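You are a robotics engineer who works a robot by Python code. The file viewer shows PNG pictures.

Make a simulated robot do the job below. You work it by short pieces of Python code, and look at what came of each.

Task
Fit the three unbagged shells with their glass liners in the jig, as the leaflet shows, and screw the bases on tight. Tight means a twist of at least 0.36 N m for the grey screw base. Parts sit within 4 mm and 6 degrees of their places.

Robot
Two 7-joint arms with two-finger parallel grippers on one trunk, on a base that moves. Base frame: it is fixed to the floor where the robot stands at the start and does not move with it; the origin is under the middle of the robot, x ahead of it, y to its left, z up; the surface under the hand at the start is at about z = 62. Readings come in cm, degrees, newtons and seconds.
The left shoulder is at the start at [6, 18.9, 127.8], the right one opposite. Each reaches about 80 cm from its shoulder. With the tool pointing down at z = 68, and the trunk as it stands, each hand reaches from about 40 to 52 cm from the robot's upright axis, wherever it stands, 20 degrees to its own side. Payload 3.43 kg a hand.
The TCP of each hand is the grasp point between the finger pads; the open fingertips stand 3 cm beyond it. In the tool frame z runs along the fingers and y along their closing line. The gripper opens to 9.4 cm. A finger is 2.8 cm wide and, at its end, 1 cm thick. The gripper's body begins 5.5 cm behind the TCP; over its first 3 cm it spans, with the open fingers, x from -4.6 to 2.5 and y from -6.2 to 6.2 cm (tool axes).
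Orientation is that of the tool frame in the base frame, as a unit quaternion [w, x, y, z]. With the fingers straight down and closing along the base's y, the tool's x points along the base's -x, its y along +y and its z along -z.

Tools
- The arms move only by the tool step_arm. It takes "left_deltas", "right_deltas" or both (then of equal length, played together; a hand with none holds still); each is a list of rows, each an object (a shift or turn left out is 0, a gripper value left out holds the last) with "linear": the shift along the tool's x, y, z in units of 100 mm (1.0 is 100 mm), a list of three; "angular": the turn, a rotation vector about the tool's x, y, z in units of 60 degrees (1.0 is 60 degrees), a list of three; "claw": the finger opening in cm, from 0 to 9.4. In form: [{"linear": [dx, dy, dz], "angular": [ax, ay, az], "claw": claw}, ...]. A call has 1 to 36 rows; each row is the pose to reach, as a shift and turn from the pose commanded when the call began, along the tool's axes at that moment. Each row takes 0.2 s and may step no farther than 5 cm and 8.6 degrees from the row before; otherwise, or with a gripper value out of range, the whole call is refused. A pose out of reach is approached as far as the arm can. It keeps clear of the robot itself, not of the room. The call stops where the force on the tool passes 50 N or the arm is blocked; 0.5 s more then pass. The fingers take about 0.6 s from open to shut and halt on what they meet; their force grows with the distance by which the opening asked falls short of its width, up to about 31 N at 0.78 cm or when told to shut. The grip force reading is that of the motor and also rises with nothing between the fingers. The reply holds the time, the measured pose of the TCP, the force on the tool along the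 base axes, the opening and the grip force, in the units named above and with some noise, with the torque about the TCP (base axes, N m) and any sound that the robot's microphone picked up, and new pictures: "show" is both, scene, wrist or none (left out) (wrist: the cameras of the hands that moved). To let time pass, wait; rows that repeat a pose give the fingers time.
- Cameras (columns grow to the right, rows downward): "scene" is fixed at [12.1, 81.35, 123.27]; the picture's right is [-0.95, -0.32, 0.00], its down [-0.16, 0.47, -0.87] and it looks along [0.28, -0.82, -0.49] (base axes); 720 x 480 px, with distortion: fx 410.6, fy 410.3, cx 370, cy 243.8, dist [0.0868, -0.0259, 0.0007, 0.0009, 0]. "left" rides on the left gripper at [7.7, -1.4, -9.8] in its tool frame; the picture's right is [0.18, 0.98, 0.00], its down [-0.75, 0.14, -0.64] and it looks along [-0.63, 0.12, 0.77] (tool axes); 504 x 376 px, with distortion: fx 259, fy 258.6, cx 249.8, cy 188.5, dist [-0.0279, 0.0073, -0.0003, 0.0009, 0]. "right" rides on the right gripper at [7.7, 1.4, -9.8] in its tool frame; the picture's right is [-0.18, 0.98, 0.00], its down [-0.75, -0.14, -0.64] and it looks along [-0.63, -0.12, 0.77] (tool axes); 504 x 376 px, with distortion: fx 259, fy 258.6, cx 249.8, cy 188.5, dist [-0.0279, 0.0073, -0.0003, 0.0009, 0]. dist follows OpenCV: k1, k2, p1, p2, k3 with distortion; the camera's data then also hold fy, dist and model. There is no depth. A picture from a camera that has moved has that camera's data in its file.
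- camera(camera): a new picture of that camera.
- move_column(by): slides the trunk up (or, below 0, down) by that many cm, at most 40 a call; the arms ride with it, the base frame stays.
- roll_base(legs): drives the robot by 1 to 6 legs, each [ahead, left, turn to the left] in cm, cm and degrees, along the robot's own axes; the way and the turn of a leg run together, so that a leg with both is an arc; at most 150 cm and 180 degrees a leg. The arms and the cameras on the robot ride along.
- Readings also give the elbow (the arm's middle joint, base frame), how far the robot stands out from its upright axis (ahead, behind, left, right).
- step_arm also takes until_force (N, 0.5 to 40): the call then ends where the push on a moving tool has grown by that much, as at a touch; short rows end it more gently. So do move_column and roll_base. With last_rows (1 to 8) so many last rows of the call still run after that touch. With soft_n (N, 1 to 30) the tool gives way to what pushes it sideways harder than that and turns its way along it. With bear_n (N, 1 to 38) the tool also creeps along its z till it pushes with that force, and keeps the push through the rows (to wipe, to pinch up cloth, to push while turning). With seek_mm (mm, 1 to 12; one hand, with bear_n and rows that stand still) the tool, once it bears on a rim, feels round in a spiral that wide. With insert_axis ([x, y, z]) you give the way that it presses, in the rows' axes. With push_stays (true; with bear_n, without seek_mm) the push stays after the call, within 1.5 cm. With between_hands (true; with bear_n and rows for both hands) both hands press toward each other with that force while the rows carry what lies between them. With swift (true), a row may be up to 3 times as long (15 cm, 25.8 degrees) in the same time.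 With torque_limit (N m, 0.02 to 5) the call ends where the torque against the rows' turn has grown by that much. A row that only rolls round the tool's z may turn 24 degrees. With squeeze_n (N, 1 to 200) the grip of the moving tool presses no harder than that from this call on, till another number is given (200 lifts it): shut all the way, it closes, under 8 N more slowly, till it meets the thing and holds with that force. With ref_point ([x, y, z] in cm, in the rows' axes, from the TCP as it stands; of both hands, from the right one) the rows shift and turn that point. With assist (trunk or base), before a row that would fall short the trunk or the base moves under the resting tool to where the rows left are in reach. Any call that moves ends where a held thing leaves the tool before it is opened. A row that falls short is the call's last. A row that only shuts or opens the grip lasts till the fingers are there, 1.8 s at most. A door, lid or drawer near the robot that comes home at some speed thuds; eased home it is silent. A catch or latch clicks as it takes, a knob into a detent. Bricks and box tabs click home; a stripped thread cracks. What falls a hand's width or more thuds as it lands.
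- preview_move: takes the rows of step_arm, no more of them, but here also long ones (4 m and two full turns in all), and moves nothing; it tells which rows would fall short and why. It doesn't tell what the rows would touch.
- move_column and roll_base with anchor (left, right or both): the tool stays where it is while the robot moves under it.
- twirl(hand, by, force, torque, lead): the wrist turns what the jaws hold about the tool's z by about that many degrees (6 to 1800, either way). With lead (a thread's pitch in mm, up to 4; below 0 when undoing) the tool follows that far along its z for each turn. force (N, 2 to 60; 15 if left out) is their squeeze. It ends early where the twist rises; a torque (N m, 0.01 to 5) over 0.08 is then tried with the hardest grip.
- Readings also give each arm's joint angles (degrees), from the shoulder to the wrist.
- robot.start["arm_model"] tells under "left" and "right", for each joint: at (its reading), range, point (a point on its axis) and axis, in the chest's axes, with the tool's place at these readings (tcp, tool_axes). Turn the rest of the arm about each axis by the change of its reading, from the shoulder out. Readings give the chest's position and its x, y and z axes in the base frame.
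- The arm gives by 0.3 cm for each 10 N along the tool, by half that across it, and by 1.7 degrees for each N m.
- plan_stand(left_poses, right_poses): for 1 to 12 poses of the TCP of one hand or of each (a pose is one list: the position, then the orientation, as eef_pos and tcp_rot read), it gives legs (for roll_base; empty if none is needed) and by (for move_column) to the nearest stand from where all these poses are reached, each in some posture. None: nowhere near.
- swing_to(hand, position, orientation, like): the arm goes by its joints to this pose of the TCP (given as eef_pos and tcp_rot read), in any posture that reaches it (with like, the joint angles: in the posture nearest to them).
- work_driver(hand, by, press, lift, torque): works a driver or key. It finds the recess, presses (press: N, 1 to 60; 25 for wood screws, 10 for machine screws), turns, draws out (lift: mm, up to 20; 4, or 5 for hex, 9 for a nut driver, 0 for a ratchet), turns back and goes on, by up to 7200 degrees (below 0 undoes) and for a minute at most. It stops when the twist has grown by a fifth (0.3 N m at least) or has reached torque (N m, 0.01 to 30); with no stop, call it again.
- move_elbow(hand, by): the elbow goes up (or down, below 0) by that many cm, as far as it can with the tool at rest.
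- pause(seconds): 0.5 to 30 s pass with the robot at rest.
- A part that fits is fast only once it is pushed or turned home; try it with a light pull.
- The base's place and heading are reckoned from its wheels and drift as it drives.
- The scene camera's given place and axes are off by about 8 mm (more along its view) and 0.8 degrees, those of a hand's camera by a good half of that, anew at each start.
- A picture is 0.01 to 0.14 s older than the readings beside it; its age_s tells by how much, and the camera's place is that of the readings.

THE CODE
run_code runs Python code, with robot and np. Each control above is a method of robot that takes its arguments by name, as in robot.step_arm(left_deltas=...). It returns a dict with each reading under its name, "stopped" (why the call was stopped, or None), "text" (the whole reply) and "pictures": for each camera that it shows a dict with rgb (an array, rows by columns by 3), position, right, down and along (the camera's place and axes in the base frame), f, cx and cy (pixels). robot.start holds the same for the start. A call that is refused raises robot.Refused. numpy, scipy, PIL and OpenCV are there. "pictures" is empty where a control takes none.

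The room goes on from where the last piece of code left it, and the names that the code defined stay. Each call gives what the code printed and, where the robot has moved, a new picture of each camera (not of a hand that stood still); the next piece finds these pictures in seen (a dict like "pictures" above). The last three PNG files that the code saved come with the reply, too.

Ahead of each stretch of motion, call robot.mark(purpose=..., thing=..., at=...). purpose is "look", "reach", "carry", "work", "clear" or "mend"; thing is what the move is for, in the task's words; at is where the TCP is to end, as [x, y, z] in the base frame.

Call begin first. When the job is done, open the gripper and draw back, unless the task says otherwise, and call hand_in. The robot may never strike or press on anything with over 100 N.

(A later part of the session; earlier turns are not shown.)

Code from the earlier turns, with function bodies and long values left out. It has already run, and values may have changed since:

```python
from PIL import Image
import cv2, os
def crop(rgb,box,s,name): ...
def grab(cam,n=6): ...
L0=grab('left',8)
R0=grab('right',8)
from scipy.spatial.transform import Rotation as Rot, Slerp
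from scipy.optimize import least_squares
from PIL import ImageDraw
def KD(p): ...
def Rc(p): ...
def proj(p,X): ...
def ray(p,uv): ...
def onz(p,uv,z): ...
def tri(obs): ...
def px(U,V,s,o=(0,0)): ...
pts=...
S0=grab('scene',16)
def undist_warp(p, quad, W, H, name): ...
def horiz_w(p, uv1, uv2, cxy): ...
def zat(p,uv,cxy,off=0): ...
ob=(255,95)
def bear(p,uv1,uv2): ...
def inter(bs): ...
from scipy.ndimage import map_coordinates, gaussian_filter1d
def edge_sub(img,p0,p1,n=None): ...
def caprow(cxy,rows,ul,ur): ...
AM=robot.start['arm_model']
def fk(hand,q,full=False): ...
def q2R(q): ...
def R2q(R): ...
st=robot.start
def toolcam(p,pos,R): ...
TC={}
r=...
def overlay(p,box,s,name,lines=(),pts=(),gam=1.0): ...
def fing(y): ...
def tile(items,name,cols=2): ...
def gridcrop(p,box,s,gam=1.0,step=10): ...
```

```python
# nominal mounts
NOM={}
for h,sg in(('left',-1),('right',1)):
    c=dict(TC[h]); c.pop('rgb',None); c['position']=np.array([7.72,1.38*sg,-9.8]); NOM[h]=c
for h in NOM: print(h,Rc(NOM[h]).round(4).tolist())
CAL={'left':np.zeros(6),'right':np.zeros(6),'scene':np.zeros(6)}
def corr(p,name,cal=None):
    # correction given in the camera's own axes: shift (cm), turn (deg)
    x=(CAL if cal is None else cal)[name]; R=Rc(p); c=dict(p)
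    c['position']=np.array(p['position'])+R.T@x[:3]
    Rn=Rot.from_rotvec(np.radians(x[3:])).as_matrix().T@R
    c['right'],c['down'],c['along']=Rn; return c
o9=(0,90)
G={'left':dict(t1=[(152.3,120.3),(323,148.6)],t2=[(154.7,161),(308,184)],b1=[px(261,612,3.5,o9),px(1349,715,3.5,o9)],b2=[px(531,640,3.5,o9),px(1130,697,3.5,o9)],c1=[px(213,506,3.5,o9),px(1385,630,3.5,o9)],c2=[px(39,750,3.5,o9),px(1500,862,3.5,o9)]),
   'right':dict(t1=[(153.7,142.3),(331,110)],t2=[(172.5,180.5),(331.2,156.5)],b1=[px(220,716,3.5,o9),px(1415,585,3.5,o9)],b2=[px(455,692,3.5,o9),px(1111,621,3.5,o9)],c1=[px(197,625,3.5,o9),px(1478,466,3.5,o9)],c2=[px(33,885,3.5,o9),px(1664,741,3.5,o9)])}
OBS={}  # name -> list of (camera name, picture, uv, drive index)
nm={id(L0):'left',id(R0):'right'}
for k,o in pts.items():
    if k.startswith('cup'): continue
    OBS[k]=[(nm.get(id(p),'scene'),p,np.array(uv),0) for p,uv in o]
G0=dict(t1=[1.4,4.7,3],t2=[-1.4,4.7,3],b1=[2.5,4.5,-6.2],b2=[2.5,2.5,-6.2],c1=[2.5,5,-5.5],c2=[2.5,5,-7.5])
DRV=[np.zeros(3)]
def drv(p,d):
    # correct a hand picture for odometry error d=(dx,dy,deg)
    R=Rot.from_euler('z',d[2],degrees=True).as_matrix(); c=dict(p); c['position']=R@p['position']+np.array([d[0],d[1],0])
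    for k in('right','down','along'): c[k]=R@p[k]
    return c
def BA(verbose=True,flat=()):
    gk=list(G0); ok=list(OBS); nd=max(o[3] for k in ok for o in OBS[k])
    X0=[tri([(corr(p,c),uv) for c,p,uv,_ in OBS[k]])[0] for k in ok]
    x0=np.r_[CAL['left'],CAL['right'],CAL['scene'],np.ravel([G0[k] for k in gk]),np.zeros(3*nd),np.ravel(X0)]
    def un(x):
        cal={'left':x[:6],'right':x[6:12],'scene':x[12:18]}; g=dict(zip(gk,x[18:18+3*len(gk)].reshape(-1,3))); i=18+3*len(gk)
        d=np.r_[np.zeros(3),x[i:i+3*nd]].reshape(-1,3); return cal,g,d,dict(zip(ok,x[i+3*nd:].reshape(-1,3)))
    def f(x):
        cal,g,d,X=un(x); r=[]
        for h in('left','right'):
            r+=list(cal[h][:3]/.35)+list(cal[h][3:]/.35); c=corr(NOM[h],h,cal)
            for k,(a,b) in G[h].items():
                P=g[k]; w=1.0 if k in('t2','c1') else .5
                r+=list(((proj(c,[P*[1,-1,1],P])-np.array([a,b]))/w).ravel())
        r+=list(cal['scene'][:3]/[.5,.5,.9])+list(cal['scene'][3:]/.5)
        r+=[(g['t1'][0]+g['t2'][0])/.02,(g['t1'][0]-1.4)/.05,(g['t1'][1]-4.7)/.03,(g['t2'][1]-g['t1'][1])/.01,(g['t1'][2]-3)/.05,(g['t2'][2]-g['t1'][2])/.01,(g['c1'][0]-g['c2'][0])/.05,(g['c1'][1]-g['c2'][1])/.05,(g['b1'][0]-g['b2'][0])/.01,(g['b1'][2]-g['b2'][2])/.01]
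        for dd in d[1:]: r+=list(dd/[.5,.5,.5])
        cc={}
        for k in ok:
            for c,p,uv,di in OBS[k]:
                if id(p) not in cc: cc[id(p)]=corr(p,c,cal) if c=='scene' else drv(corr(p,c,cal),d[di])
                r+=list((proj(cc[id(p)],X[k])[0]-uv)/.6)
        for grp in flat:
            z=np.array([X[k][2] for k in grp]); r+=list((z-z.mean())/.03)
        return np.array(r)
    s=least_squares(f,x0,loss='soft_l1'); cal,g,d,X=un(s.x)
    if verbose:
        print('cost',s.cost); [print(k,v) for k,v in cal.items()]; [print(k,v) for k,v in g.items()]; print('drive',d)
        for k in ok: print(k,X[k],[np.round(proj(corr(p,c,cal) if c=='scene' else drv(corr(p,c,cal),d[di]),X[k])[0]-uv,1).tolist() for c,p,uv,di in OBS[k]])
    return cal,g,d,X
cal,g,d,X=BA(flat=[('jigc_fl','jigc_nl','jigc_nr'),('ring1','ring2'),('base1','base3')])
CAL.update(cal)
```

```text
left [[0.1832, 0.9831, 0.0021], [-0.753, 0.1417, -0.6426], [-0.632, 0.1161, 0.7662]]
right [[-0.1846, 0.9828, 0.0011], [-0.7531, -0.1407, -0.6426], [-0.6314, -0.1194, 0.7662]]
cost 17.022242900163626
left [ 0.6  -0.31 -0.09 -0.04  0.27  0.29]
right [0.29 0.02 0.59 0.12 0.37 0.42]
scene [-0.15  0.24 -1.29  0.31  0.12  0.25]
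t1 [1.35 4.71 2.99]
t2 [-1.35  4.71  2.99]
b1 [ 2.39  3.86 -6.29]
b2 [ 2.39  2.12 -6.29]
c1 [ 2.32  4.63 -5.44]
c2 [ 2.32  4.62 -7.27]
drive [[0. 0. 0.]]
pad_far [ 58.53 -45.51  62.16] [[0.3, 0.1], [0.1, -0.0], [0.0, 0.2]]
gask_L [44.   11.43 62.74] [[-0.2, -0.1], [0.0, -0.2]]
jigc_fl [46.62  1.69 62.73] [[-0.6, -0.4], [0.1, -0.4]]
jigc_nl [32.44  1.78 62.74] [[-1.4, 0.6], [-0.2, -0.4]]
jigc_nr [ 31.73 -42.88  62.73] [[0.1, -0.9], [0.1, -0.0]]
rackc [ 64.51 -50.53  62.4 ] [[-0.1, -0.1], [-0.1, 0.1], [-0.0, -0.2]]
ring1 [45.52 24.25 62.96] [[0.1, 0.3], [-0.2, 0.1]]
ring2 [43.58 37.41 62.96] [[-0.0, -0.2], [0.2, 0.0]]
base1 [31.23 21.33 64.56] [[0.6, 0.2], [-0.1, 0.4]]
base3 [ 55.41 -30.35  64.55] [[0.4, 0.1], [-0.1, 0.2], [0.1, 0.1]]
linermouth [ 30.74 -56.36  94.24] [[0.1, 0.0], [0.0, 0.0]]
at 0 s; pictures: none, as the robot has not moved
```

```python
from scipy.interpolate import PchipInterpolator
from scipy.spatial.transform import RotationSpline
def Rt(az=0,pitch=90,roll=0):
    a,p=np.radians([az,pitch]); z=np.array([np.cos(p)*np.cos(a),np.cos(p)*np.sin(a),-np.sin(p)]); y=np.array([-np.sin(a),np.cos(a),0]); R=np.c_[np.cross(y,z),y,z]
    return R@Rot.from_euler('z',roll,degrees=True).as_matrix()
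def Ra(ax,deg):
    ax={'x':[1,0,0],'y':[0,1,0],'z':[0,0,1]}[ax] if isinstance(ax,str) else ax
    ax=np.array(ax,float); return Rot.from_rotvec(ax/np.linalg.norm(ax)*np.radians(deg)).as_matrix()
def ang(Ra_,Rb): return np.degrees(Rot.from_matrix(Ra_.T@Rb).magnitude())
V=lambda *a: np.array(a,float)
ST=dict(robot.start); CMD={}
def meas(h): return np.array(ST[h+'_eef_pos'],float),q2R(ST[h+'_tcp_rot'])
def sync(*hs):
    for h in hs or('left','right'): CMD[h]=meas(h)
sync(); CLAW={'left':9.4,'right':9.4}
def upd(r):
    ST.update({k:v for k,v in r.items() if k!='pictures'}); return r
def ik(h,pos,R,q0,chest,it=60):
    lim=np.array(AM[h]['range']); q=np.array(q0,float); tgt=pos-chest
    for _ in range(it):
        T,A,Pj,Ax=fk(h,q,True); e=np.r_[tgt-T,20*Rot.from_matrix(R@A.T).as_rotvec()]
        J=np.r_[np.cross(Ax,T-Pj).T,20*Ax.T]
        m=np.minimum(q-lim[:,0],lim[:,1]-q); g=np.clip(20-(q-lim[:,0]),0,None)-np.clip(20-(lim[:,1]-q),0,None)
        W=np.ones(7)
        for k in range(3):
            Jw=J*W; Jp=Jw.T@np.linalg.inv(Jw@Jw.T+.5*np.eye(6)); dq=np.degrees(W*(Jp@e))+W*((np.eye(7)-Jp@Jw)@(.15*g))
            bad=((q+dq>lim[:,1])&(m<.01)&(dq>0))|((q+dq<lim[:,0])&(m<.01)&(dq<0))
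            if not bad.any(): break
            W[bad]=0
        dq*=min(1,10/max(np.abs(dq).max(),1e-9)); q=np.clip(q+dq,lim[:,0],lim[:,1])
        if np.linalg.norm(e)<.02 and np.abs(dq).max()<.3: break
    T,A=fk(h,q); return q,np.linalg.norm(tgt-T),ang(A,R)
def dense(start,wps,claw0,n=200,v=4.,w=7.):
    # wps: (pos,R[,claw]); returns key lengths in rows
    P=[start[0]]+[np.array(x[0],float) for x in wps]; Rs=[start[1]]+[x[1] for x in wps]; C=[claw0]
    for x in wps: C.append(x[2] if len(x)>2 and x[2] is not None else C[-1])
    L=[max(np.linalg.norm(P[i+1]-P[i])/v,ang(Rs[i],Rs[i+1])/w,abs(C[i+1]-C[i])/4,1e-3) for i in range(len(wps))]
    return P,Rs,C,np.array(L)
def interp(P,Rs,C,tk,t,smooth=True):
    if len(P)>2 and smooth:
        p=PchipInterpolator(tk,np.array(P))(t)
        q=[Rot.from_matrix(Rs[0]).as_quat()]
        for R in Rs[1:]:
            x=Rot.from_matrix(R).as_quat(); q.append(x if x@q[-1]>=0 else -x)
        qq=PchipInterpolator(tk,np.array(q))(t); R=Rot.from_quat(qq).as_matrix()
    else:
        p=np.stack([np.interp(t,tk,np.array(P)[:,i]) for i in range(3)],1); R=Slerp(tk,Rot.from_matrix(np.array(Rs)))(np.clip(t,tk[0],tk[-1])).as_matrix()
    return p,R,np.interp(t,tk,C)
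def plan(left=None,right=None,v=3.5,w=6.5,start=None,together=False,smooth=True,minrows=1):
    start=start or CMD; D={h:dense(start[h],x,CLAW[h],v=v,w=w) for h,x in(('left',left),('right',right)) if x}
    if together:
        Lm=np.max([d[3] for d in D.values()],0); D={h:d[:3]+(Lm,) for h,d in D.items()}
    tot=max(d[3].sum() for d in D.values()); n=max(minrows,int(np.ceil(tot+(1.5 if tot>1.5 else 0))))
    while True:
        u=np.arange(1,n+1)/n; e=min(.5,1.5/n) if n>2 else 0
        s=np.where(u<e,u*u/(2*e+1e-9),np.where(u>1-e,1-e-(1-u)**2/(2*e+1e-9),u-e/2))/(1-e)
        out={}; ok=True
        for h,(P,Rs,C,L) in D.items():
            tk=np.r_[0,np.cumsum(L)]/L.sum(); p,R,c=interp(P,Rs,C,tk,np.clip(s,0,1),smooth); out[h]=(p,R,c)
            pp=np.r_[[P[0]],p]; RR=[Rs[0]]+list(R)
            if np.linalg.norm(np.diff(pp,axis=0),axis=1).max()>4.9 or max(ang(RR[i],RR[i+1]) for i in range(n))>8.4: ok=False
        if ok: return out
        n+=1
def simik(pl,q0=None,chest=None,every=3,show=True):
    chest=np.array(ST['chest position']) if chest is None else chest; res={}
    for h,(p,R,c) in pl.items():
        q=np.array(ST[h+'_joint angles'] if q0 is None else q0[h],float); Q=[]; worst=(0,0)
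        for i in range(len(p)):
            q,ep,er=ik(h,p[i],R[i],q,chest); Q.append(q); worst=(max(worst[0],ep),max(worst[1],er))
            if show and (i%every==0 or i==len(p)-1 or ep>.3 or er>1):
                Pj=fk(h,q,True)[2]+chest; print(h,i,p[i].round(0),q.round(0),'err %.1f %.1f'%(ep,er),'elb',Pj[3].round(0),'wr',Pj[5].round(0))
        res[h]=Q[-1]; print(h,'rows',len(p),'worst',np.round(worst,2))
    return res
ch=V(.4,-20,127.7)
q0={h:ik(h,*CMD[h],[0,28,15,108,0,28,0],ch)[0] for h in CMD}; print(q0)
def endof(pl,prev): 
    o=dict(prev); o.update({h:(p[-1],R[-1]) for h,(p,R,c) in pl.items()}); return o
def capgrip(top,az,pitch=35,depth=2.0,ahead=0.):
    R=Rt(az,pitch); return np.array(top)+V(np.cos(np.radians(az))*ahead,np.sin(np.radians(az))*ahead,-depth)-R@V(1.35,0,3),R
g,Rg=capgrip([58.2,-8,96.3],0)
RB=Ra('x',90)@Rt()
p1=plan(left=[(g+V(-8,0,1),Rg),(g,Rg)],right=[(V(44,-40,116),RB)]); q1=simik(p1,q0,ch,4); s1=endof(p1,CMD)
p2=plan(left=[(g+V(0,0,4),Rg),(g+V(-8,5,13),Ra('x',-30)@Rg),(V(45,6,112),Ra('x',-90)@Rg)],start=s1); q2=simik(p2,q1,ch,4)
p3=plan(right=[(V(46,-25,118),RB),(V(44,-29,108),Rt()),(V(39,-29.5,94),Rt())],start=s1); q3=simik(p3,q1,ch,4)
```

```text
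{'left': array([ -6.74,  17.52,  20.78, 124.25,  -0.57,  17.67,   7.28]), 'right': array([  8.46,  19.38,  22.31, 124.15,   0.68,  14.37,  -9.12])}
left 0 [ 35.  -4. 108.] [ -7.  17.  22. 126.  -2.  13.  10.] err 0.0 0.0 elb [ 23.  -3. 153.] wr [ 34.  -4. 128.]
left 4 [ 38.  -6. 103.] [ -15.  -17.   83.   99. -154.   19.  168.] err 0.0 0.0 elb [ 17.  -4. 146.] wr [ 27.  -6. 121.]
left 7 [ 42.  -7. 101.] [ -19.   -8.   95.   84. -155.   37.  172.] err 0.2 1.7 elb [ 19.  -5. 141.] wr [ 27.  -8. 115.]
left 8 [ 43.  -8. 100.] [ -19.   -3.   95.   79. -155.   41.  172.] err 0.2 2.3 elb [ 20.  -6. 139.] wr [ 28.  -8. 113.]
left 9 [45. -8. 99.] [ -19.    3.   95.   73. -155.   43.  172.] err 0.2 2.5 elb [ 21.  -6. 138.] wr [ 29.  -9. 112.]
left 10 [46. -8. 99.] [ -18.    7.   95.   68. -156.   44.  172.] err 0.2 2.3 elb [ 22.  -6. 137.] wr [ 30.  -9. 111.]
left 11 [48. -8. 98.] [ -17.   10.   95.   62. -158.   43.  172.] err 0.2 1.8 elb [ 23.  -6. 136.] wr [ 32.  -9. 110.]
left 12 [50. -8. 98.] [ -15.   14.   95.   55. -159.   40.  172.] err 0.1 1.0 elb [ 23.  -6. 135.] wr [ 34.  -8. 110.]
left 15 [57. -8. 97.] [ -12.   27.   87.   43. -162.   33.  171.] err 0.0 0.0 elb [ 26.  -5. 132.] wr [ 40.  -8. 109.]
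left rows 16 worst [0.25 2.51]
right 0 [ 35. -43. 107.] [ 10.  19.  22. 124.   8.  16. -18.] err 0.0 0.0 elb [ 24. -42. 152.] wr [ 35. -44. 127.]
right 4 [ 37. -42. 109.] [ 22.  22.  24. 112.  39.  41. -56.] err 0.0 0.0 elb [ 24. -46. 151.] wr [ 37. -51. 128.]
right 7 [ 39. -41. 111.] [ 27.  45.  -9. 123.  49.  55. -68.] err 0.5 2.0 elb [ 27. -49. 150.] wr [ 38. -55. 126.]
right 8 [ 40. -41. 112.] [ 27.  45.  -9. 125.  54.  55. -72.] err 1.6 6.7 elb [ 27. -50. 150.] wr [ 38. -55. 125.]
right 9 [ 40. -41. 113.] [ 27.  46.  -9. 126.  58.  55. -75.] err 2.6 11.6 elb [ 27. -50. 150.] wr [ 37. -55. 125.]
right 10 [ 41. -41. 113.] [ 27.  46.  -9. 128.  61.  55. -77.] err 3.4 16.9 elb [ 27. -49. 150.] wr [ 37. -54. 124.]
right 11 [ 42. -41. 114.] [ 26.  46.  -9. 129.  64.  55. -78.] err 4.2 22.3 elb [ 27. -49. 150.] wr [ 36. -54. 124.]
right 12 [ 42. -40. 115.] [ 26.  45.  -9. 130.  67.  55. -79.] err 4.8 28.0 elb [ 27. -49. 150.] wr [ 36. -53. 124.]
right 13 [ 43. -40. 115.] [ 25.  45.  -9. 130.  70.  55. -79.] err 5.3 33.8 elb [ 27. -48. 150.] wr [ 36. -53. 125.]
right 14 [ 44. -40. 116.] [ 24.  44.  -9. 130.  72.  55. -78.] err 5.6 39.3 elb [ 27. -48. 150.] wr [ 37. -52. 125.]
right 15 [ 44. -40. 116.] [ 24.  44.  -9. 130.  73.  55. -78.] err 5.6 41.3 elb [ 27. -48. 150.] wr [ 37. -52. 125.]
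right rows 16 worst [ 5.61 41.29]
left 0 [57. -8. 98.] [ -12.   24.   87.   46. -161.   32.  171.] err 0.0 0.0 elb [ 26.  -5. 133.] wr [ 40.  -8. 110.]
left 3 [ 54.  -7. 106.] [ -11.   -4.   95.   58. -158.   23.  172.] err 0.6 5.4 elb [ 21.  -4. 140.] wr [ 37.  -7. 119.]
left 4 [ 51.  -5. 108.] [ -10.  -15.   95.   66. -153.   19.  172.] err 1.3 11.5 elb [ 18.  -3. 142.] wr [ 36.  -6. 122.]
left 5 [ 49.  -4. 110.] [  -9.  -18.   95.   67. -148.   14.  172.] err 2.5 17.5 elb [ 17.  -3. 143.] wr [ 36.  -6. 123.]
left 6 [ 48.  -3. 110.] [  -7.  -18.   95.   64. -144.    8.  172.] err 3.9 22.0 elb [ 17.  -2. 143.] wr [ 37.  -5. 124.]
left 8 [ 47.  -1. 111.] [ 19.  -1.  74.  94. -50. -57.  60.] err 0.0 0.0 elb [ 21.   4. 145.] wr [ 30.   7. 119.]
left 12 [ 45.   3. 112.] [ 34.  11.  70.  89. -69. -74.  81.] err 0.0 0.0 elb [ 22.  10. 142.] wr [ 29.  14. 116.]
left 16 [ 45.   6. 112.] [ 40.  24.  68.  82. -76. -88.  97.] err 0.0 0.0 elb [ 23.  13. 138.] wr [ 28.  18. 112.]
left rows 17 worst [ 3.89 22.04]
right 0 [ 44. -39. 116.] [ 22.  43.  -9. 130.  74.  55. -77.] err 5.2 41.0 elb [ 27. -47. 151.] wr [ 37. -51. 125.]
right 1 [ 45. -35. 117.] [ 16.  42.  -9. 130.  78.  55. -74.] err 4.2 40.1 elb [ 27. -45. 151.] wr [ 38. -48. 126.]
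right 2 [ 45. -32. 117.] [ 11.  40.  -9. 129.  82.  55. -71.] err 3.2 38.7 elb [ 27. -43. 152.] wr [ 39. -45. 127.]
right 3 [ 46. -28. 118.] [  6.  39.  -9. 128.  86.  55. -69.] err 2.7 37.2 elb [ 27. -41. 152.] wr [ 40. -42. 128.]
right 4 [ 46. -26. 118.] [  2.  38.  -7. 126.  89.  55. -67.] err 2.6 36.0 elb [ 27. -39. 152.] wr [ 41. -40. 129.]
right 5 [ 46. -25. 118.] [  1.  38.  -7. 125.  88.  55. -65.] err 2.5 35.5 elb [ 27. -39. 152.] wr [ 41. -39. 129.]
right 6 [ 46. -25. 118.] [  1.  40. -11. 127.  88.  55. -65.] err 2.4 34.9 elb [ 27. -39. 152.] wr [ 41. -39. 129.]
right 7 [ 46. -25. 118.] [  1.  44. -17. 130.  88.  55. -66.] err 2.3 32.9 elb [ 27. -39. 152.] wr [ 41. -39. 129.]
right 8 [ 46. -25. 118.] [  2.  44. -17. 130.  87.  55. -67.] err 2.2 29.8 elb [ 27. -39. 152.] wr [ 41. -40. 128.]
right 9 [ 46. -25. 117.] [  2.  45. -17. 130.  84.  55. -67.] err 2.0 25.6 elb [ 28. -40. 152.] wr [ 41. -40. 128.]
right 10 [ 46. -26. 117.] [  3.  45. -17. 129.  81.  55. -66.] err 1.9 20.5 elb [ 28. -40. 151.] wr [ 42. -41. 128.]
right 11 [ 46. -26. 117.] [  4.  46. -17. 127.  78.  55. -65.] err 1.6 14.6 elb [ 28. -40. 151.] wr [ 42. -41. 128.]
right 12 [ 46. -26. 116.] [  4.  46. -17. 125.  72.  55. -61.] err 1.2 8.5 elb [ 28. -40. 151.] wr [ 43. -41. 128.]
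right 13 [ 46. -27. 116.] [  4.  46. -18. 122.  65.  55. -55.] err 0.5 2.7 elb [ 28. -40. 151.] wr [ 45. -42. 129.]
right 16 [ 45. -28. 114.] [ -4.  38.  -8. 115.  41.  41. -29.] err 0.0 0.0 elb [ 27. -37. 152.] wr [ 45. -36. 132.]
right 20 [ 44. -29. 110.] [-13.  40.  -6. 114.   6.  32.   8.] err 0.0 0.0 elb [ 27. -34. 151.] wr [ 44. -30. 131.]
right 24 [ 43. -29. 104.] [-15.  45.  -2. 116.   0.  22.  14.] err 0.0 0.0 elb [ 30. -33. 148.] wr [ 43. -29. 125.]
right 28 [ 39. -30.  94.] [-16.  56.   4. 115.   1.   4.  14.] err 0.0 0.0 elb [ 34. -31. 141.] wr [ 39. -30. 115.]
right rows 29 worst [ 5.23 41.02]
at 0 s; pictures: none, as the robot has not moved
```

```python
robot.mark(purpose='reach',thing='blue shell',at=[56.5,-8,97])
r=upd(robot.roll_base(legs=[[0,-23,0]],anchor='both')); print(r['text']); sync()
```

```text
clock: 5.3
left_eef_pos: [34.76, -4.66, 108.0]
left_tcp_rot: [-0.001, 0.0, 1.0, 0.001]
left_wrist_force: [0.4, 0.0, -0.5]
left_torque: [-0.01, 0.01, 0.01]
left_width: 9.41
left_grasp_force: 0.0
left_joint angles: [0.0, 17.3, 21.0, 124.2, -0.2, 17.5, 0.2]
left_elbow: [22.98, -4.98, 153.39]
right_eef_pos: [34.16, -43.5, 106.61]
right_tcp_rot: [-0.001, 0.001, 1.0, 0.001]
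right_wrist_force: [-0.6, 0.1, 0.4]
right_torque: [-0.01, -0.01, -0.01]
right_width: 9.39
right_grasp_force: 0.0
right_joint angles: [2.1, 13.2, 31.4, 119.1, 0.2, 16.3, -2.3]
right_elbow: [23.2, -43.13, 152.09]
trunk travel left (down, up): [-85.0, 14.0]
robot x, y, heading: [0.04, -23.66, 0.2]
stands out: [39.5, 23.0, 25.5, 26.1]
chest position: [0.15, -23.53, 127.76]
chest axes: [[1.0, -0.0009, -0.0013], [0.0009, 1.0, -0.0002], [0.0013, 0.0002, 1.0]]
at 5 s; pictures: scene, right, left
```

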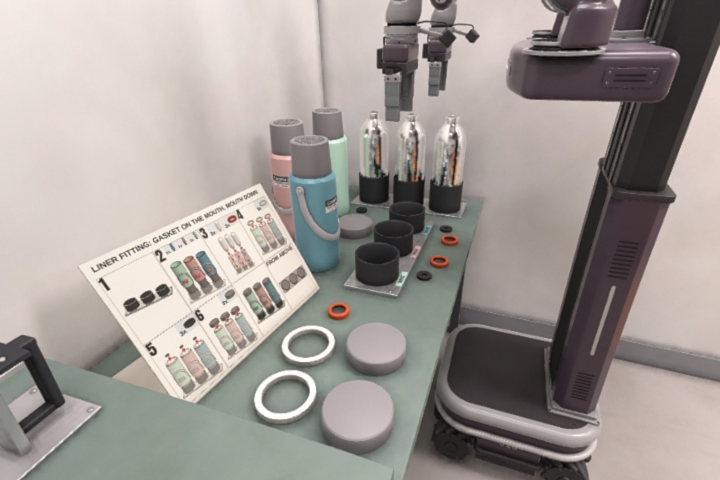

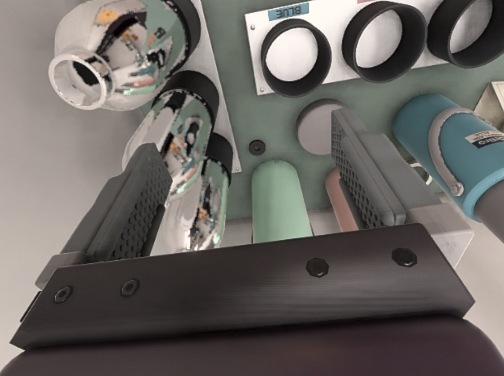

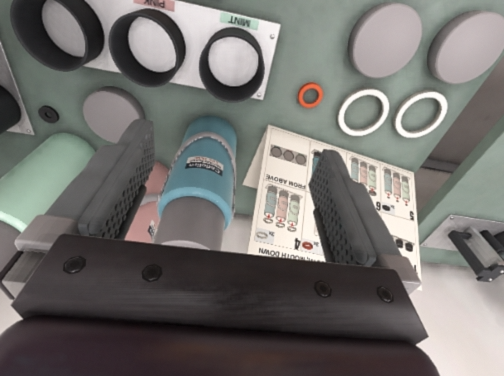

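```python
TZ=62.0
OBJ={'blue':[(58.2,-8.2,6.3,TZ,88),(58.2,-8.2,5,88,96.3)],'pink':[(72.3,-23,6.3,TZ,88),(72.3,-23,5,88,96.3)],'mint':[(68.2,-41.3,6.3,TZ,88),(68.2,-41.3,5,88,96.3)]}
for i,x in enumerate((30.9,44.3,57.5)): OBJ['liner%d'%i]=[(x,-56.6,5.7,TZ,88),(x,-56.6,3.5,88,91.5),(x,-56.6,2.2,91,94)]
for n,y in(('cupM',-5.9),('cupP',-20.6),('cupB',-35.3)): OBJ[n]=[(39.6,y,5.85,TZ,69.2)]
def obs_d(Pn,skip=()):
    d={}
    for n,cs in OBJ.items():
        if n in skip: continue
        m=[]
        for x,y,r_,z0,z1 in cs:
            a=np.hypot(Pn[:,0]-x,Pn[:,1]-y)-r_; b=np.maximum(z0-Pn[:,2],Pn[:,2]-z1)
            m.append(np.where((a>0)&(b>0),np.hypot(a,b),np.maximum(a,b)))
        d[n]=np.min(m,0)
    d['wallR']=Pn[:,1]+69.5; d['wallB']=83-Pn[:,0]
    if 'table' not in skip: d['table']=np.maximum(Pn[:,2]-TZ,18.3-Pn[:,0])
    # leaflet wedge
    u=V(.152,.988,0); nrm=V(.988,-.152,0); q=Pn-V(52.6,3.8,TZ); a=q@u; b=q@nrm
    d['leaflet']=np.max([-a,a-43,(q[:,2]*.45-b)*.91,q[:,2]-28],0)
    d['table2']=np.maximum(47-Pn[:,1],Pn[:,2]-80)
    c=np.array(ST['chest position']); q=Pn-c
    d['chest']=np.max([q[:,0]-15.7,np.abs(q[:,1])-26,-21-q[:,2],q[:,2]+9],0)
    return d
def handpts(h,claw):
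    p=[];sg=-1 if h=='left' else 1
    for s in(-1,1):
        for x in(-.9,.9):
            for z in(2.5,1.5): p.append((x,s*(claw/2+.5),z,.5))
            for z in(0,-2,-4): p.append((x*.6,s*(claw/2+.9),z,.95))
    for x in(-3.6,-1,1.5):
        for y in(-5.2,-2.6,0,2.6,5.2):
            for z in(-6.5,-8.5): p.append((x,y,z,1.1))
    for z in(-11,-14,-17,-20.5): p.append((0,0,z,4.6))
    p+=[(8.6,1.4*sg,-10.8,2.2),(6,sg,-13,2)]
    return np.array(p)
def cylpts(p0,p1,r_,n=8):
    p0,p1=np.array(p0,float),np.array(p1,float); a=(p1-p0)/np.linalg.norm(p1-p0); e1=np.cross(a,[.3,.5,.81]);e1/=np.linalg.norm(e1);e2=np.cross(a,e1)
    return np.array([np.r_[p0+(p1-p0)*t+r_*(np.cos(k)*e1+np.sin(k)*e2),0] for t in np.linspace(0,1,n) for k in np.arange(12)*np.pi/6])
HELD={'left':None,'right':None}
def check(pl,skip=(),q0=None,start=None,thr=3.0,held=None,showq=False):
    held=held or HELD; chest=np.array(ST['chest position']); start=start or CMD; n=len(next(iter(pl.values()))[0]); worst={}; q={h:np.array(ST[h+'_joint angles'] if q0 is None else q0[h],float) for h in CMD}; err={}
    for i in range(n):
        B={}
        for h in('left','right'):
            p,R,c=(pl[h][0][i],pl[h][1][i],pl[h][2][i]) if h in pl else (*start[h],CLAW[h])
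            if h in pl:
                q[h],ep,er=ik(h,p,R,q[h],chest,25); err[h]=np.maximum(err.get(h,0),[ep,er])
                if showq and (i%showq==0 or i==n-1): print(h,i,p.round(0),q[h].round(0),'%.1f %.1f'%(ep,er))
            Pj=fk(h,q[h],True)[2]+chest; hp=handpts(h,c)
            parts={'hand':np.c_[hp[:,:3]@R.T+p,hp[:,3]],'arm':np.array([np.r_[Pj[a]+(Pj[b]-Pj[a])*t,4.8] for a,b in((3,5),(2,3)) for t in np.linspace(0,1,6)])}
            if held[h] is not None: parts['held']=np.c_[held[h][:,:3]@R.T+p,held[h][:,3]]
            B[h]=parts
            if h in pl:
                for pn,Pn in parts.items():
                    for on,dd in obs_d(Pn[:,:3],skip).items():
                        m=(dd-Pn[:,3]).min(); k=(h,pn,on)
                        if m<worst.get(k,(thr,))[0]: worst[k]=(round(float(m),1),i)
        for a,Pa in B['left'].items():
            for b,Pb in B['right'].items():
                m=(np.linalg.norm(Pa[:,None,:3]-Pb[None,:,:3],axis=2)-Pa[:,None,3]-Pb[None,:,3]).min(); k=('L'+a,'R'+b)
                if m<worst.get(k,(thr,))[0]: worst[k]=(round(float(m),1),i)
    print('rows',n,'ikerr',{h:e.round(1).tolist() for h,e in err.items()},'near',worst); return q
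def rows_of(h,p,R,c,base):
    p0,R0_=base
    return [dict(linear=((R0_.T@(p[i]-p0))/10).tolist(),angular=(np.degrees(Rot.from_matrix(R0_.T@R[i]).as_rotvec())/60).tolist(),claw=float(np.clip(c[i],0,9.4))) for i in range(len(p))]
def preview(pl):
    kw={}
    for h,(p,R,c) in pl.items():
        idx=np.unique(np.linspace(0,len(p)-1,min(36,len(p))).round().astype(int)); kw[h+'_deltas']=rows_of(h,p[idx],R[idx],c[idx],CMD[h])
    r=robot.preview_move(**kw); print('PREVIEW',r['text']); return r
def brief(r=None):
    s=ST; print('t',s['clock'],'stopped',s.get('stopped'))
    for h in('left','right'):
        p,R=meas(h); print(' ',h,p,'dcmd',(p-CMD[h][0]).round(2),'%.1fdeg'%ang(R,CMD[h][1]),'F',s[h+'_wrist_force'],'T',s[h+'_torque'],'w',s[h+'_width'],s[h+'_grasp_force'],'q',np.round(s[h+'_joint angles']).astype(int).tolist())
    known=('clock','left_','right_','trunk','robot x','stands','chest')
    for l in s['text'].split('\n'):
        if not l.startswith(known) or 'mean' in l: print('  >',l)
def run(pl,quiet=False,**kw):
    n=len(next(iter(pl.values()))[0]); k=int(np.ceil(n/36)); ed=np.linspace(0,n,k+1).round().astype(int)
    for a,b in zip(ed[:-1],ed[1:]):
        args={h+'_deltas':rows_of(h,p[a:b],R[a:b],c[a:b],CMD[h]) for h,(p,R,c) in pl.items()}
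        r=upd(robot.step_arm(**args,**kw)); bad=bool(r['stopped'])
        for h,(p,R,c) in pl.items():
            CMD[h]=(p[b-1].copy(),R[b-1].copy()); CLAW[h]=float(c[b-1])
            mp,mR=meas(h)
            if np.linalg.norm(mp-CMD[h][0])>1.2 or ang(mR,CMD[h][1])>4: bad=True
        if not quiet or bad: brief()
        if bad or 'bear_n' in kw or 'soft_n' in kw: sync(*pl)
        if bad: break
    return r
def jwps(h,qs,n=6):
    chest=np.array(ST['chest position']); out=[]
    for a,b in zip(qs[:-1],qs[1:]):
        for t in np.linspace(0,1,n+1)[1:]:
            T,A=fk(h,np.array(a)*(1-t)+np.array(b)*t); U,_,W=np.linalg.svd(A); out.append((T+chest,U@W))
    return out
PITCH=28
top=V(58.2,-8.2,96.3); g,Rg=capgrip(top,-4,PITCH); a=V(np.cos(np.radians(-4)),np.sin(np.radians(-4)),0)
p1=plan(left=[(g-7*a+V(0,0,.5),Rg)]); q1=check(p1,showq=2); preview(p1)
RB=Ra('x',90)@Rt()
chest=np.array(ST['chest position'])
print(ik('right',V(46,-33,114),Rt(90,0,90),[25,20,50,90,70,-90,0],chest),ik('right',V(46,-33,114),Rt(90,0,-90),[25,20,50,90,-70,-90,0],chest),ik('right',V(46,-33,114),Rt(90,0,90),[25,20,50,90,-70,-90,0],chest))
```

```text
left 0 [ 35.  -5. 108.] [ -1.  18.  22. 124.  -1.  15.   1.] 0.0 0.0
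left 2 [ 38.  -5. 106.] [ -1.  19.  26. 124.  -1.  -2.   2.] 0.0 0.0
left 4 [ 41.  -6. 104.] [ -2.  22.  32. 123.  -0. -21.   1.] 0.0 0.0
left 6 [ 43.  -6. 102.] [ -3.  28.  38. 118.  -0. -40.   1.] 0.0 0.0
left 8 [ 46.  -7. 100.] [ -4.  36.  43. 110.   0. -57.   0.] 0.0 0.0
left 10 [49. -7. 98.] [ -4.  45.  46. 100.   0. -71.   0.] 0.0 0.0
left 11 [49. -8. 97.] [ -4.  47.  47.  98.   0. -73.  -0.] 0.0 0.0
rows 12 ikerr {'left': [0.0, 0.0]} near {('left', 'hand', 'blue'): (2.8, 11)}
PREVIEW every row is in reach
(array([   7.94,   73.04,   -4.87,   91.37,  164.  , -115.  ,   45.38]), np.float64(24.376282121753786), np.float64(100.73207566921766)) (array([  15.72,   37.99,   55.5 ,   57.53, -103.79,  -97.61,  -61.86]), np.float64(3.755836744191526e-05), np.float64(0.0003767434138382419)) (array([  15.72,   50.24,   27.93,   80.45, -104.66,  -95.75,  110.73]), np.float64(1.105636946494096e-05), np.float64(0.00013770562592125283))
at 5 s; pictures: scene
```

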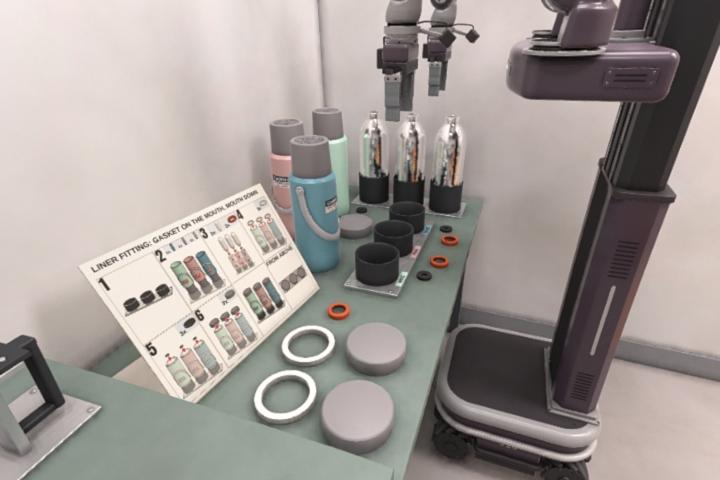

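```python
p1=plan(left=[(g-7*a+V(0,0,.5),Rg)],right=[(V(43,-43.8,109),Rt(-2,42))]); check(p1); preview(p1)
r=run(p1)
L1=grab('left',6); R1=grab('right',6); S1=grab('scene',4)
print(S1['position'],S1['along'])
crop(L1['rgb'],(0,0,504,376),3,'b.png');crop(R1['rgb'],(0,0,504,376),3,'c.png')
```

```text
rows 12 ikerr {'left': [0.0, 0.0], 'right': [0.0, 0.1]} near {('left', 'hand', 'blue'): (2.8, 11)}
PREVIEW every row is in reach
t 9.1 stopped None
  left [49.16 -7.51 97.36] dcmd [-0.05  0.06 -0.04] 0.2deg F [0.1, 0.7, -0.8] T [0.01, 0.02, 0.0] w 9.41 0.0 q [-4, 19, 82, 75, 0, -58, 0]
  right [ 42.8  -43.7  108.96] dcmd [-0.2   0.1  -0.04] 0.4deg F [0.5, 0.7, -0.3] T [0.01, 0.01, -0.01] w 9.39 0.2 q [2, 10, 36, 131, 0, -44, 0]
  > left joints allow a turn about the tool's z of: [170.0, -170.0]
  > right joints allow a turn about the tool's z of: [170.0, -170.0]
[ 12.1   81.35 123.27] [ 0.28 -0.82 -0.49]
at 9 s; pictures: scene, right, left, b.png, c.png
```

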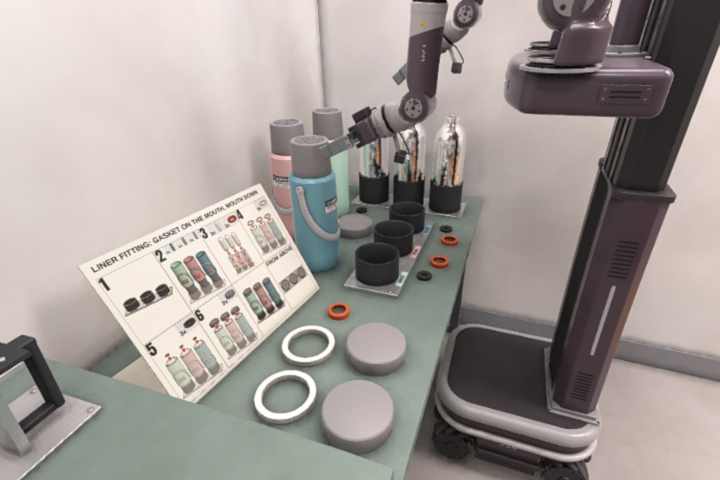

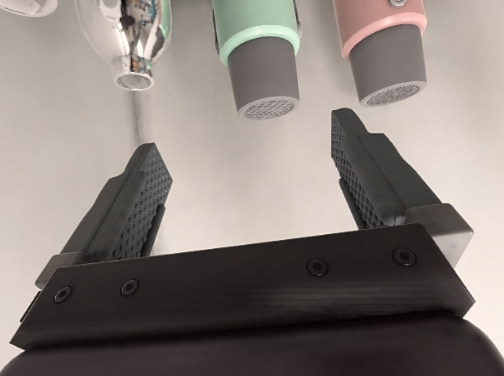

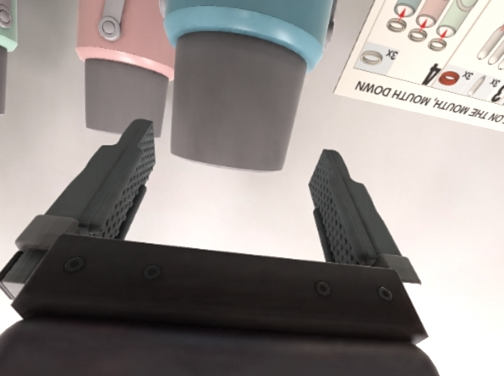

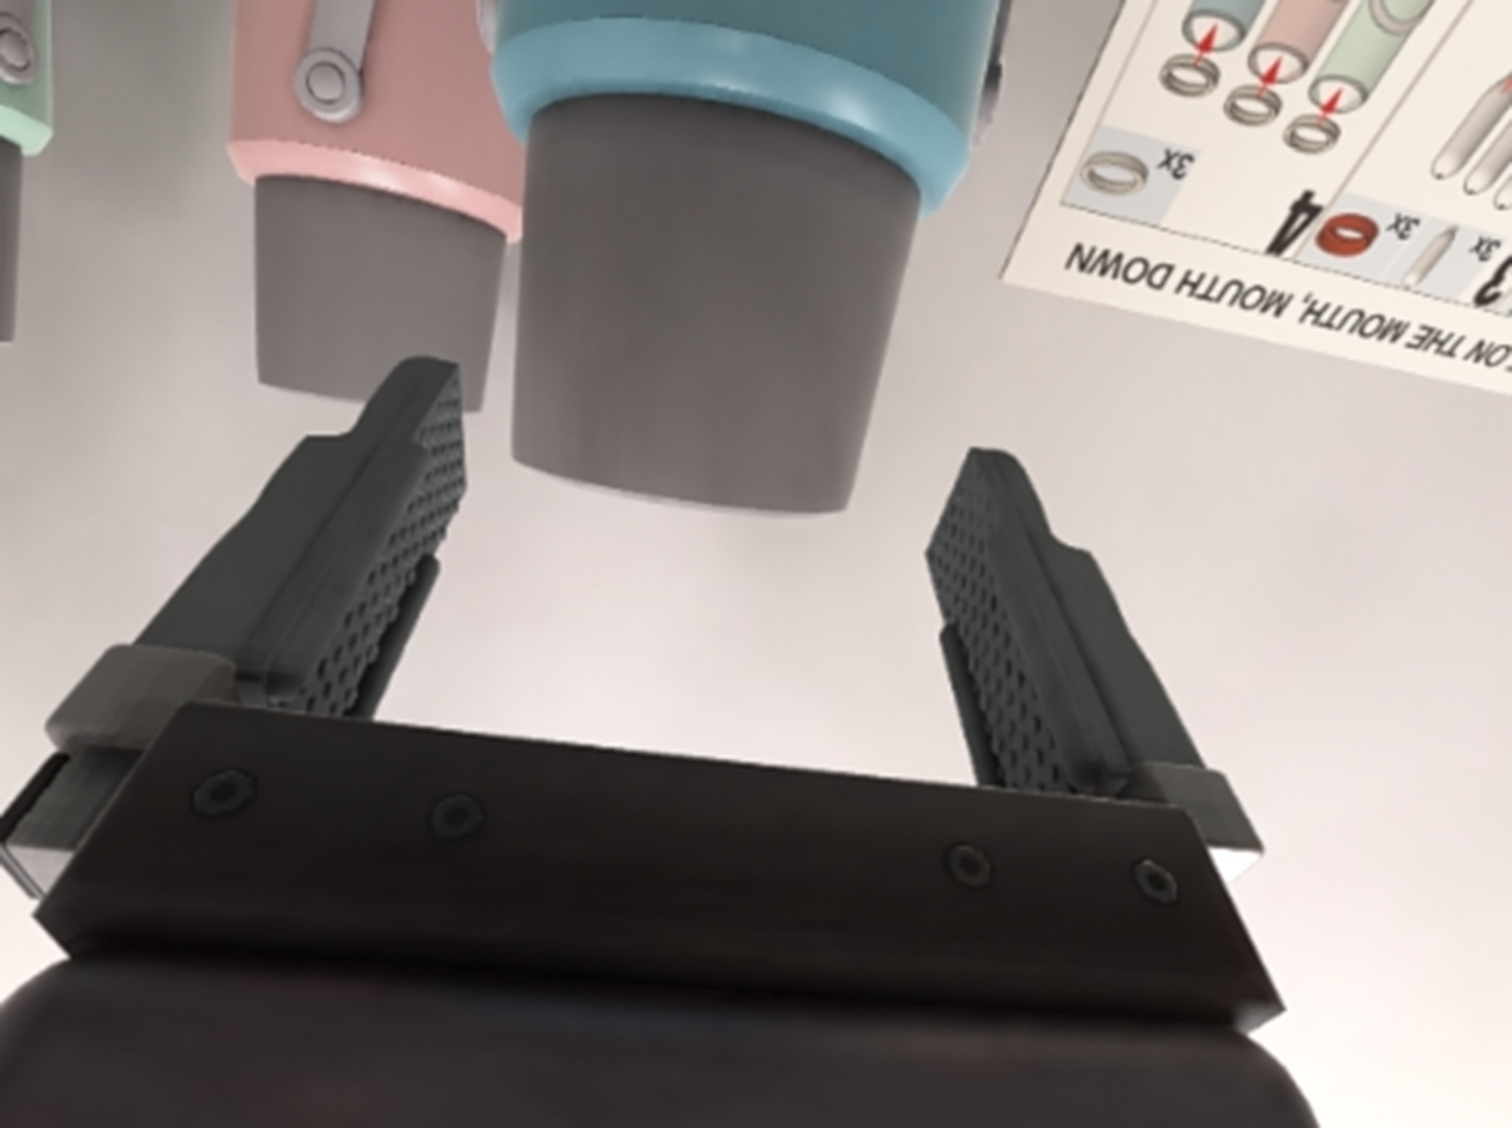

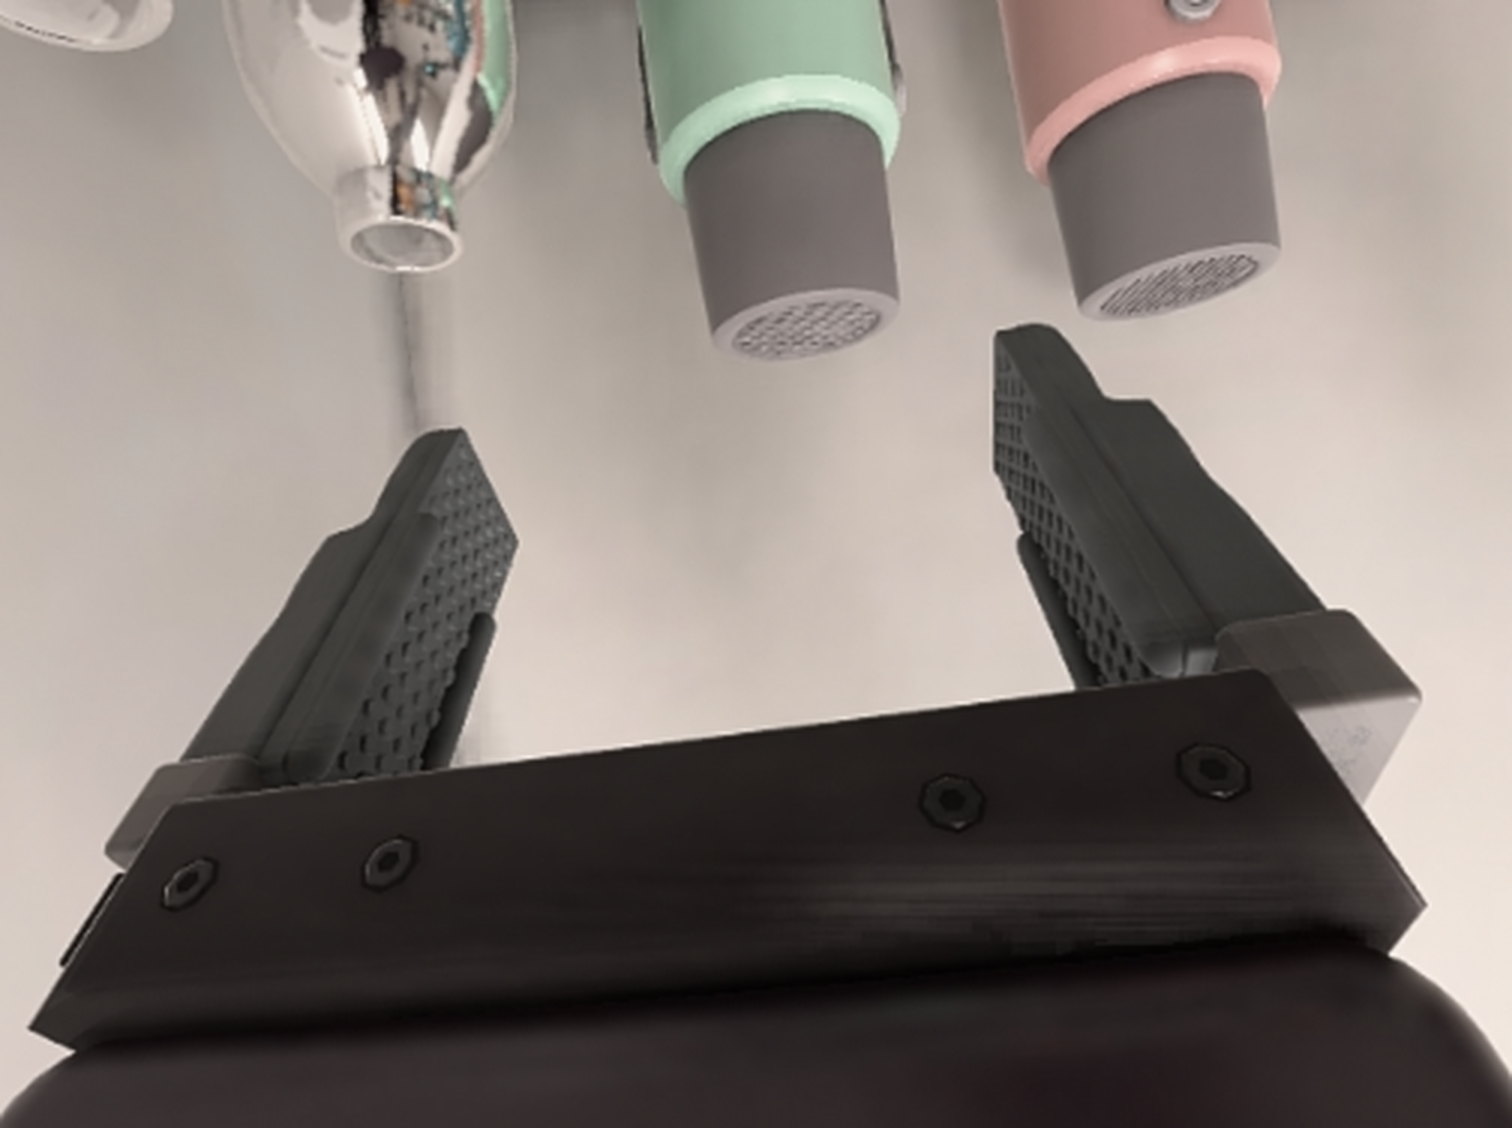

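```python
def basis(a):
    a=np.array(a,float);a/=np.linalg.norm(a); e1=V(1,0,0) if abs(a[0])<.9 else V(0,1,0); e1=e1-a*(a@e1); e1/=np.linalg.norm(e1); return a,e1,np.cross(a,e1)
def circ(c,r_,a=(0,0,1),t0=0,t1=360,n=48,cam=None):
    a,e1,e2=basis(a); c=np.array(c,float)
    if cam is not None:
        e1=cam['position']-c; e1=e1-a*(a@e1); e1/=np.linalg.norm(e1); e2=np.cross(a,e1)
    t=np.radians(np.linspace(t0,t1,n)); return c+r_*(np.cos(t)[:,None]*e1+np.sin(t)[:,None]*e2)
def sil(cam,c0,r0,c1,r1,n=12):
    c0,c1=np.array(c0,float),np.array(c1,float); Ln=np.linalg.norm(c1-c0); a=(c1-c0)/Ln; v=cam['position']-c0; hgt=v@a; e1=v-a*hgt; D=np.linalg.norm(e1); e1/=D; e2=np.cross(a,e1)
    cs=np.clip((r0+(r1-r0)*hgt/Ln)/D,-1,1); sn=np.sqrt(1-cs*cs); t=np.linspace(0,1,n)[:,None]
    return [(c0+r0*(cs*e1+s*sn*e2))*(1-t)+(c1+r1*(cs*e1+s*sn*e2))*t for s in(1,-1)]
def gmask(h,claw):
    c=corr(NOM[h],h); m=np.zeros((376,504),np.uint8); w=claw/2
    def box(xs,ys,zs):
        uv=proj(c,[[x,y,z] for x in xs for y in ys for z in zs]); cv2.fillConvexPoly(m,cv2.convexHull(np.clip(uv,-2000,2000).astype(np.int32)),1)
    for s in(-1,1):
        box((-1.4,1.4),(s*w,s*(w+1)),(1,3)); box((-1.4,1.4),(s*(w-.25),s*(w+1.9)),(-5.4,1.3)); box((-1.4,1.6),(s*(w-.3),s*(w+2)),(-6.5,-4.6))
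    box((-1,2.35),(-4.7,4.7),(-7.3,-5.4)); m[330:]=1
    return cv2.dilate(m,np.ones((5,5),np.uint8))>0
def view(p,name,claw=None):
    c=corr(p,name); c['name']=name
    if name!='scene': c['mask']=gmask(name,ST[name+'_width'] if claw is None else claw)
    return c
def fitc(views,model,x0,sig,wins=(6,3,2),gmin=3,show=None,s=4,gam=.8,sigma=4):
    x0=np.array(x0,float); x=x0.copy(); sig=np.array(sig,float)
    for w in wins:
        data=[]
        for vi,c in enumerate(views):
            img=c['rgb'].astype(float); H,W=img.shape[:2]
            for ci,C in enumerate(model(x,c)):
                uv=proj(c,C); tg=np.gradient(uv,axis=0); nr=np.c_[-tg[:,1],tg[:,0]]; nr/=np.linalg.norm(nr,axis=1)[:,None]+1e-9
                t=np.arange(-w-1,w+1.01,.1); Q=uv[:,None]+nr[:,None]*t[None,:,None]
                v=np.stack([cv2.remap(img[...,k].astype(np.float32),Q[...,0].astype(np.float32),Q[...,1].astype(np.float32),cv2.INTER_CUBIC,borderMode=cv2.BORDER_REPLICATE) for k in range(3)],-1)
                gg=np.linalg.norm(gaussian_filter1d(v,sigma,axis=1,order=1,mode='nearest'),axis=2)*10
                for i in range(len(uv)):
                    j=np.argmax(gg[i,10:-10]*(1-.25*np.abs(t[10:-10])/w))+10; u_,v_=Q[i,j]
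                    if not(2<u_<W-3 and 2<v_<H-3) or gg[i,j]<gmin or j in(10,len(t)-11): continue
                    if 'mask' in c and (c['mask'][int(v_),int(u_)] or c['mask'][int(np.clip(uv[i,1],0,H-1)),int(np.clip(uv[i,0],0,W-1))]): continue
                    data.append((vi,ci,i,Q[i,j],nr[i]))
        def f(x):
            U=[[proj(c,C) for C in model(x,c)] for c in views]
            return np.r_[[(U[vi][ci][i]-q)@nr/.4 for vi,ci,i,q,nr in data],(x-x0)/sig]
        sol=least_squares(f,x,loss='soft_l1'); x=sol.x
    res=f(x)[:len(data)]*.4; print('fit',x.round(2),'n',len(data),'med %.2f px'%np.median(np.abs(res)))
    if show:
        ims=[]
        for vi,c in enumerate(views):
            Cs=model(x,c); uv=np.vstack([proj(c,C) for C in Cs]); H,W=c['rgb'].shape[:2]
            box=(int(max(0,uv[:,0].min()-15)),int(max(0,uv[:,1].min()-15)),int(min(W,uv[:,0].max()+15)),int(min(H,uv[:,1].max()+15)))
            ss=min(12,750/max(box[2]-box[0],box[3]-box[1])); im=overlay(c,box,ss,None,Cs,gam=gam); d=ImageDraw.Draw(im)
            for v2,ci,i,q,nr in data:
                if v2==vi: u_,v_=(q+.5-np.array(box[:2]))*ss; d.ellipse([u_-1.5,v_-1.5,u_+1.5,v_+1.5],fill='blue')
            ims.append(im)
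        tile(ims,show,min(2,len(ims)))
    return x
def capm(x,c,full=False):
    top=x[:3]; r0,r1,hh=x[3:6]; b=top-V(0,0,hh)
    out=sil(c,top-V(0,0,.5),r0+(r1-r0)*.5/hh,b+V(0,0,.7),r1-(r1-r0)*.7/hh)+[circ(b,r1,cam=c,t0=-65,t1=65,n=20)]
    el=(c['position'][2]-top[2])/np.linalg.norm(c['position']-top)
    out.append(circ(top,r0,cam=c,t0=-75,t1=75,n=24) if el<.0 else circ(top,r0,cam=c,t0=95,t1=265,n=24))
    if el>.15: out.append(circ(top,r0,cam=c,t0=-75,t1=75,n=24))
    return out
vL=view(L1,'left'); vR=view(R1,'right'); vS=view(S0,'scene')
xb=fitc([vL],capm,[58.2,-8.2,96.3,4.6,5.0,8],[2,2,2,.001,.2,.5],wins=(14,6,3,2),show='a.png')
xm=fitc([vR],capm,[68.2,-41.3,96.3,4.6,5.0,8],[2,2,2,.001,.2,.5],wins=(10,6,3,2),show='b.png')
xp=fitc([vR],capm,[72.3,-23,96.3,4.6,5.0,8],[2,2,2,.001,.2,.5],wins=(10,6,3,2))
xp2=fitc([vL],capm,[72.3,-23,96.3,4.6,5.0,8],[2,2,2,.001,.2,.5],wins=(10,6,3,2))
xp3=fitc([vL,vR],capm,xp,[2,2,2,.2,.2,.5],wins=(6,3,2),show='c.png')
for nm_,uv in(('blue',(381,318)),('pink',(220,192)),('mint',(504,110))): print(nm_,onz(vS,px(*uv,7,ob),xb[2]))
print(ST['chest position'])
```

```text
fit [58.54 -8.8  96.94  4.6   5.    7.93] n 68 med 0.03 px
fit [ 69.2  -42.74  96.73   4.6    5.1    7.99] n 89 med 0.14 px
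fit [ 72.9  -23.87  96.88   4.6    5.03   7.95] n 92 med 0.06 px
fit [ 69.3  -21.69  96.61   4.6    4.83   7.01] n 48 med 0.21 px
fit [ 72.97 -23.83  96.85   4.6    5.01   7.95] n 145 med 0.11 px
blue [57.87 -7.39 96.94]
pink [ 72.23 -22.32  96.94]
mint [ 67.96 -40.77  96.94]
[0.15, -23.51, 125.16]
at 9 s; pictures: a.png, b.png, c.png
```

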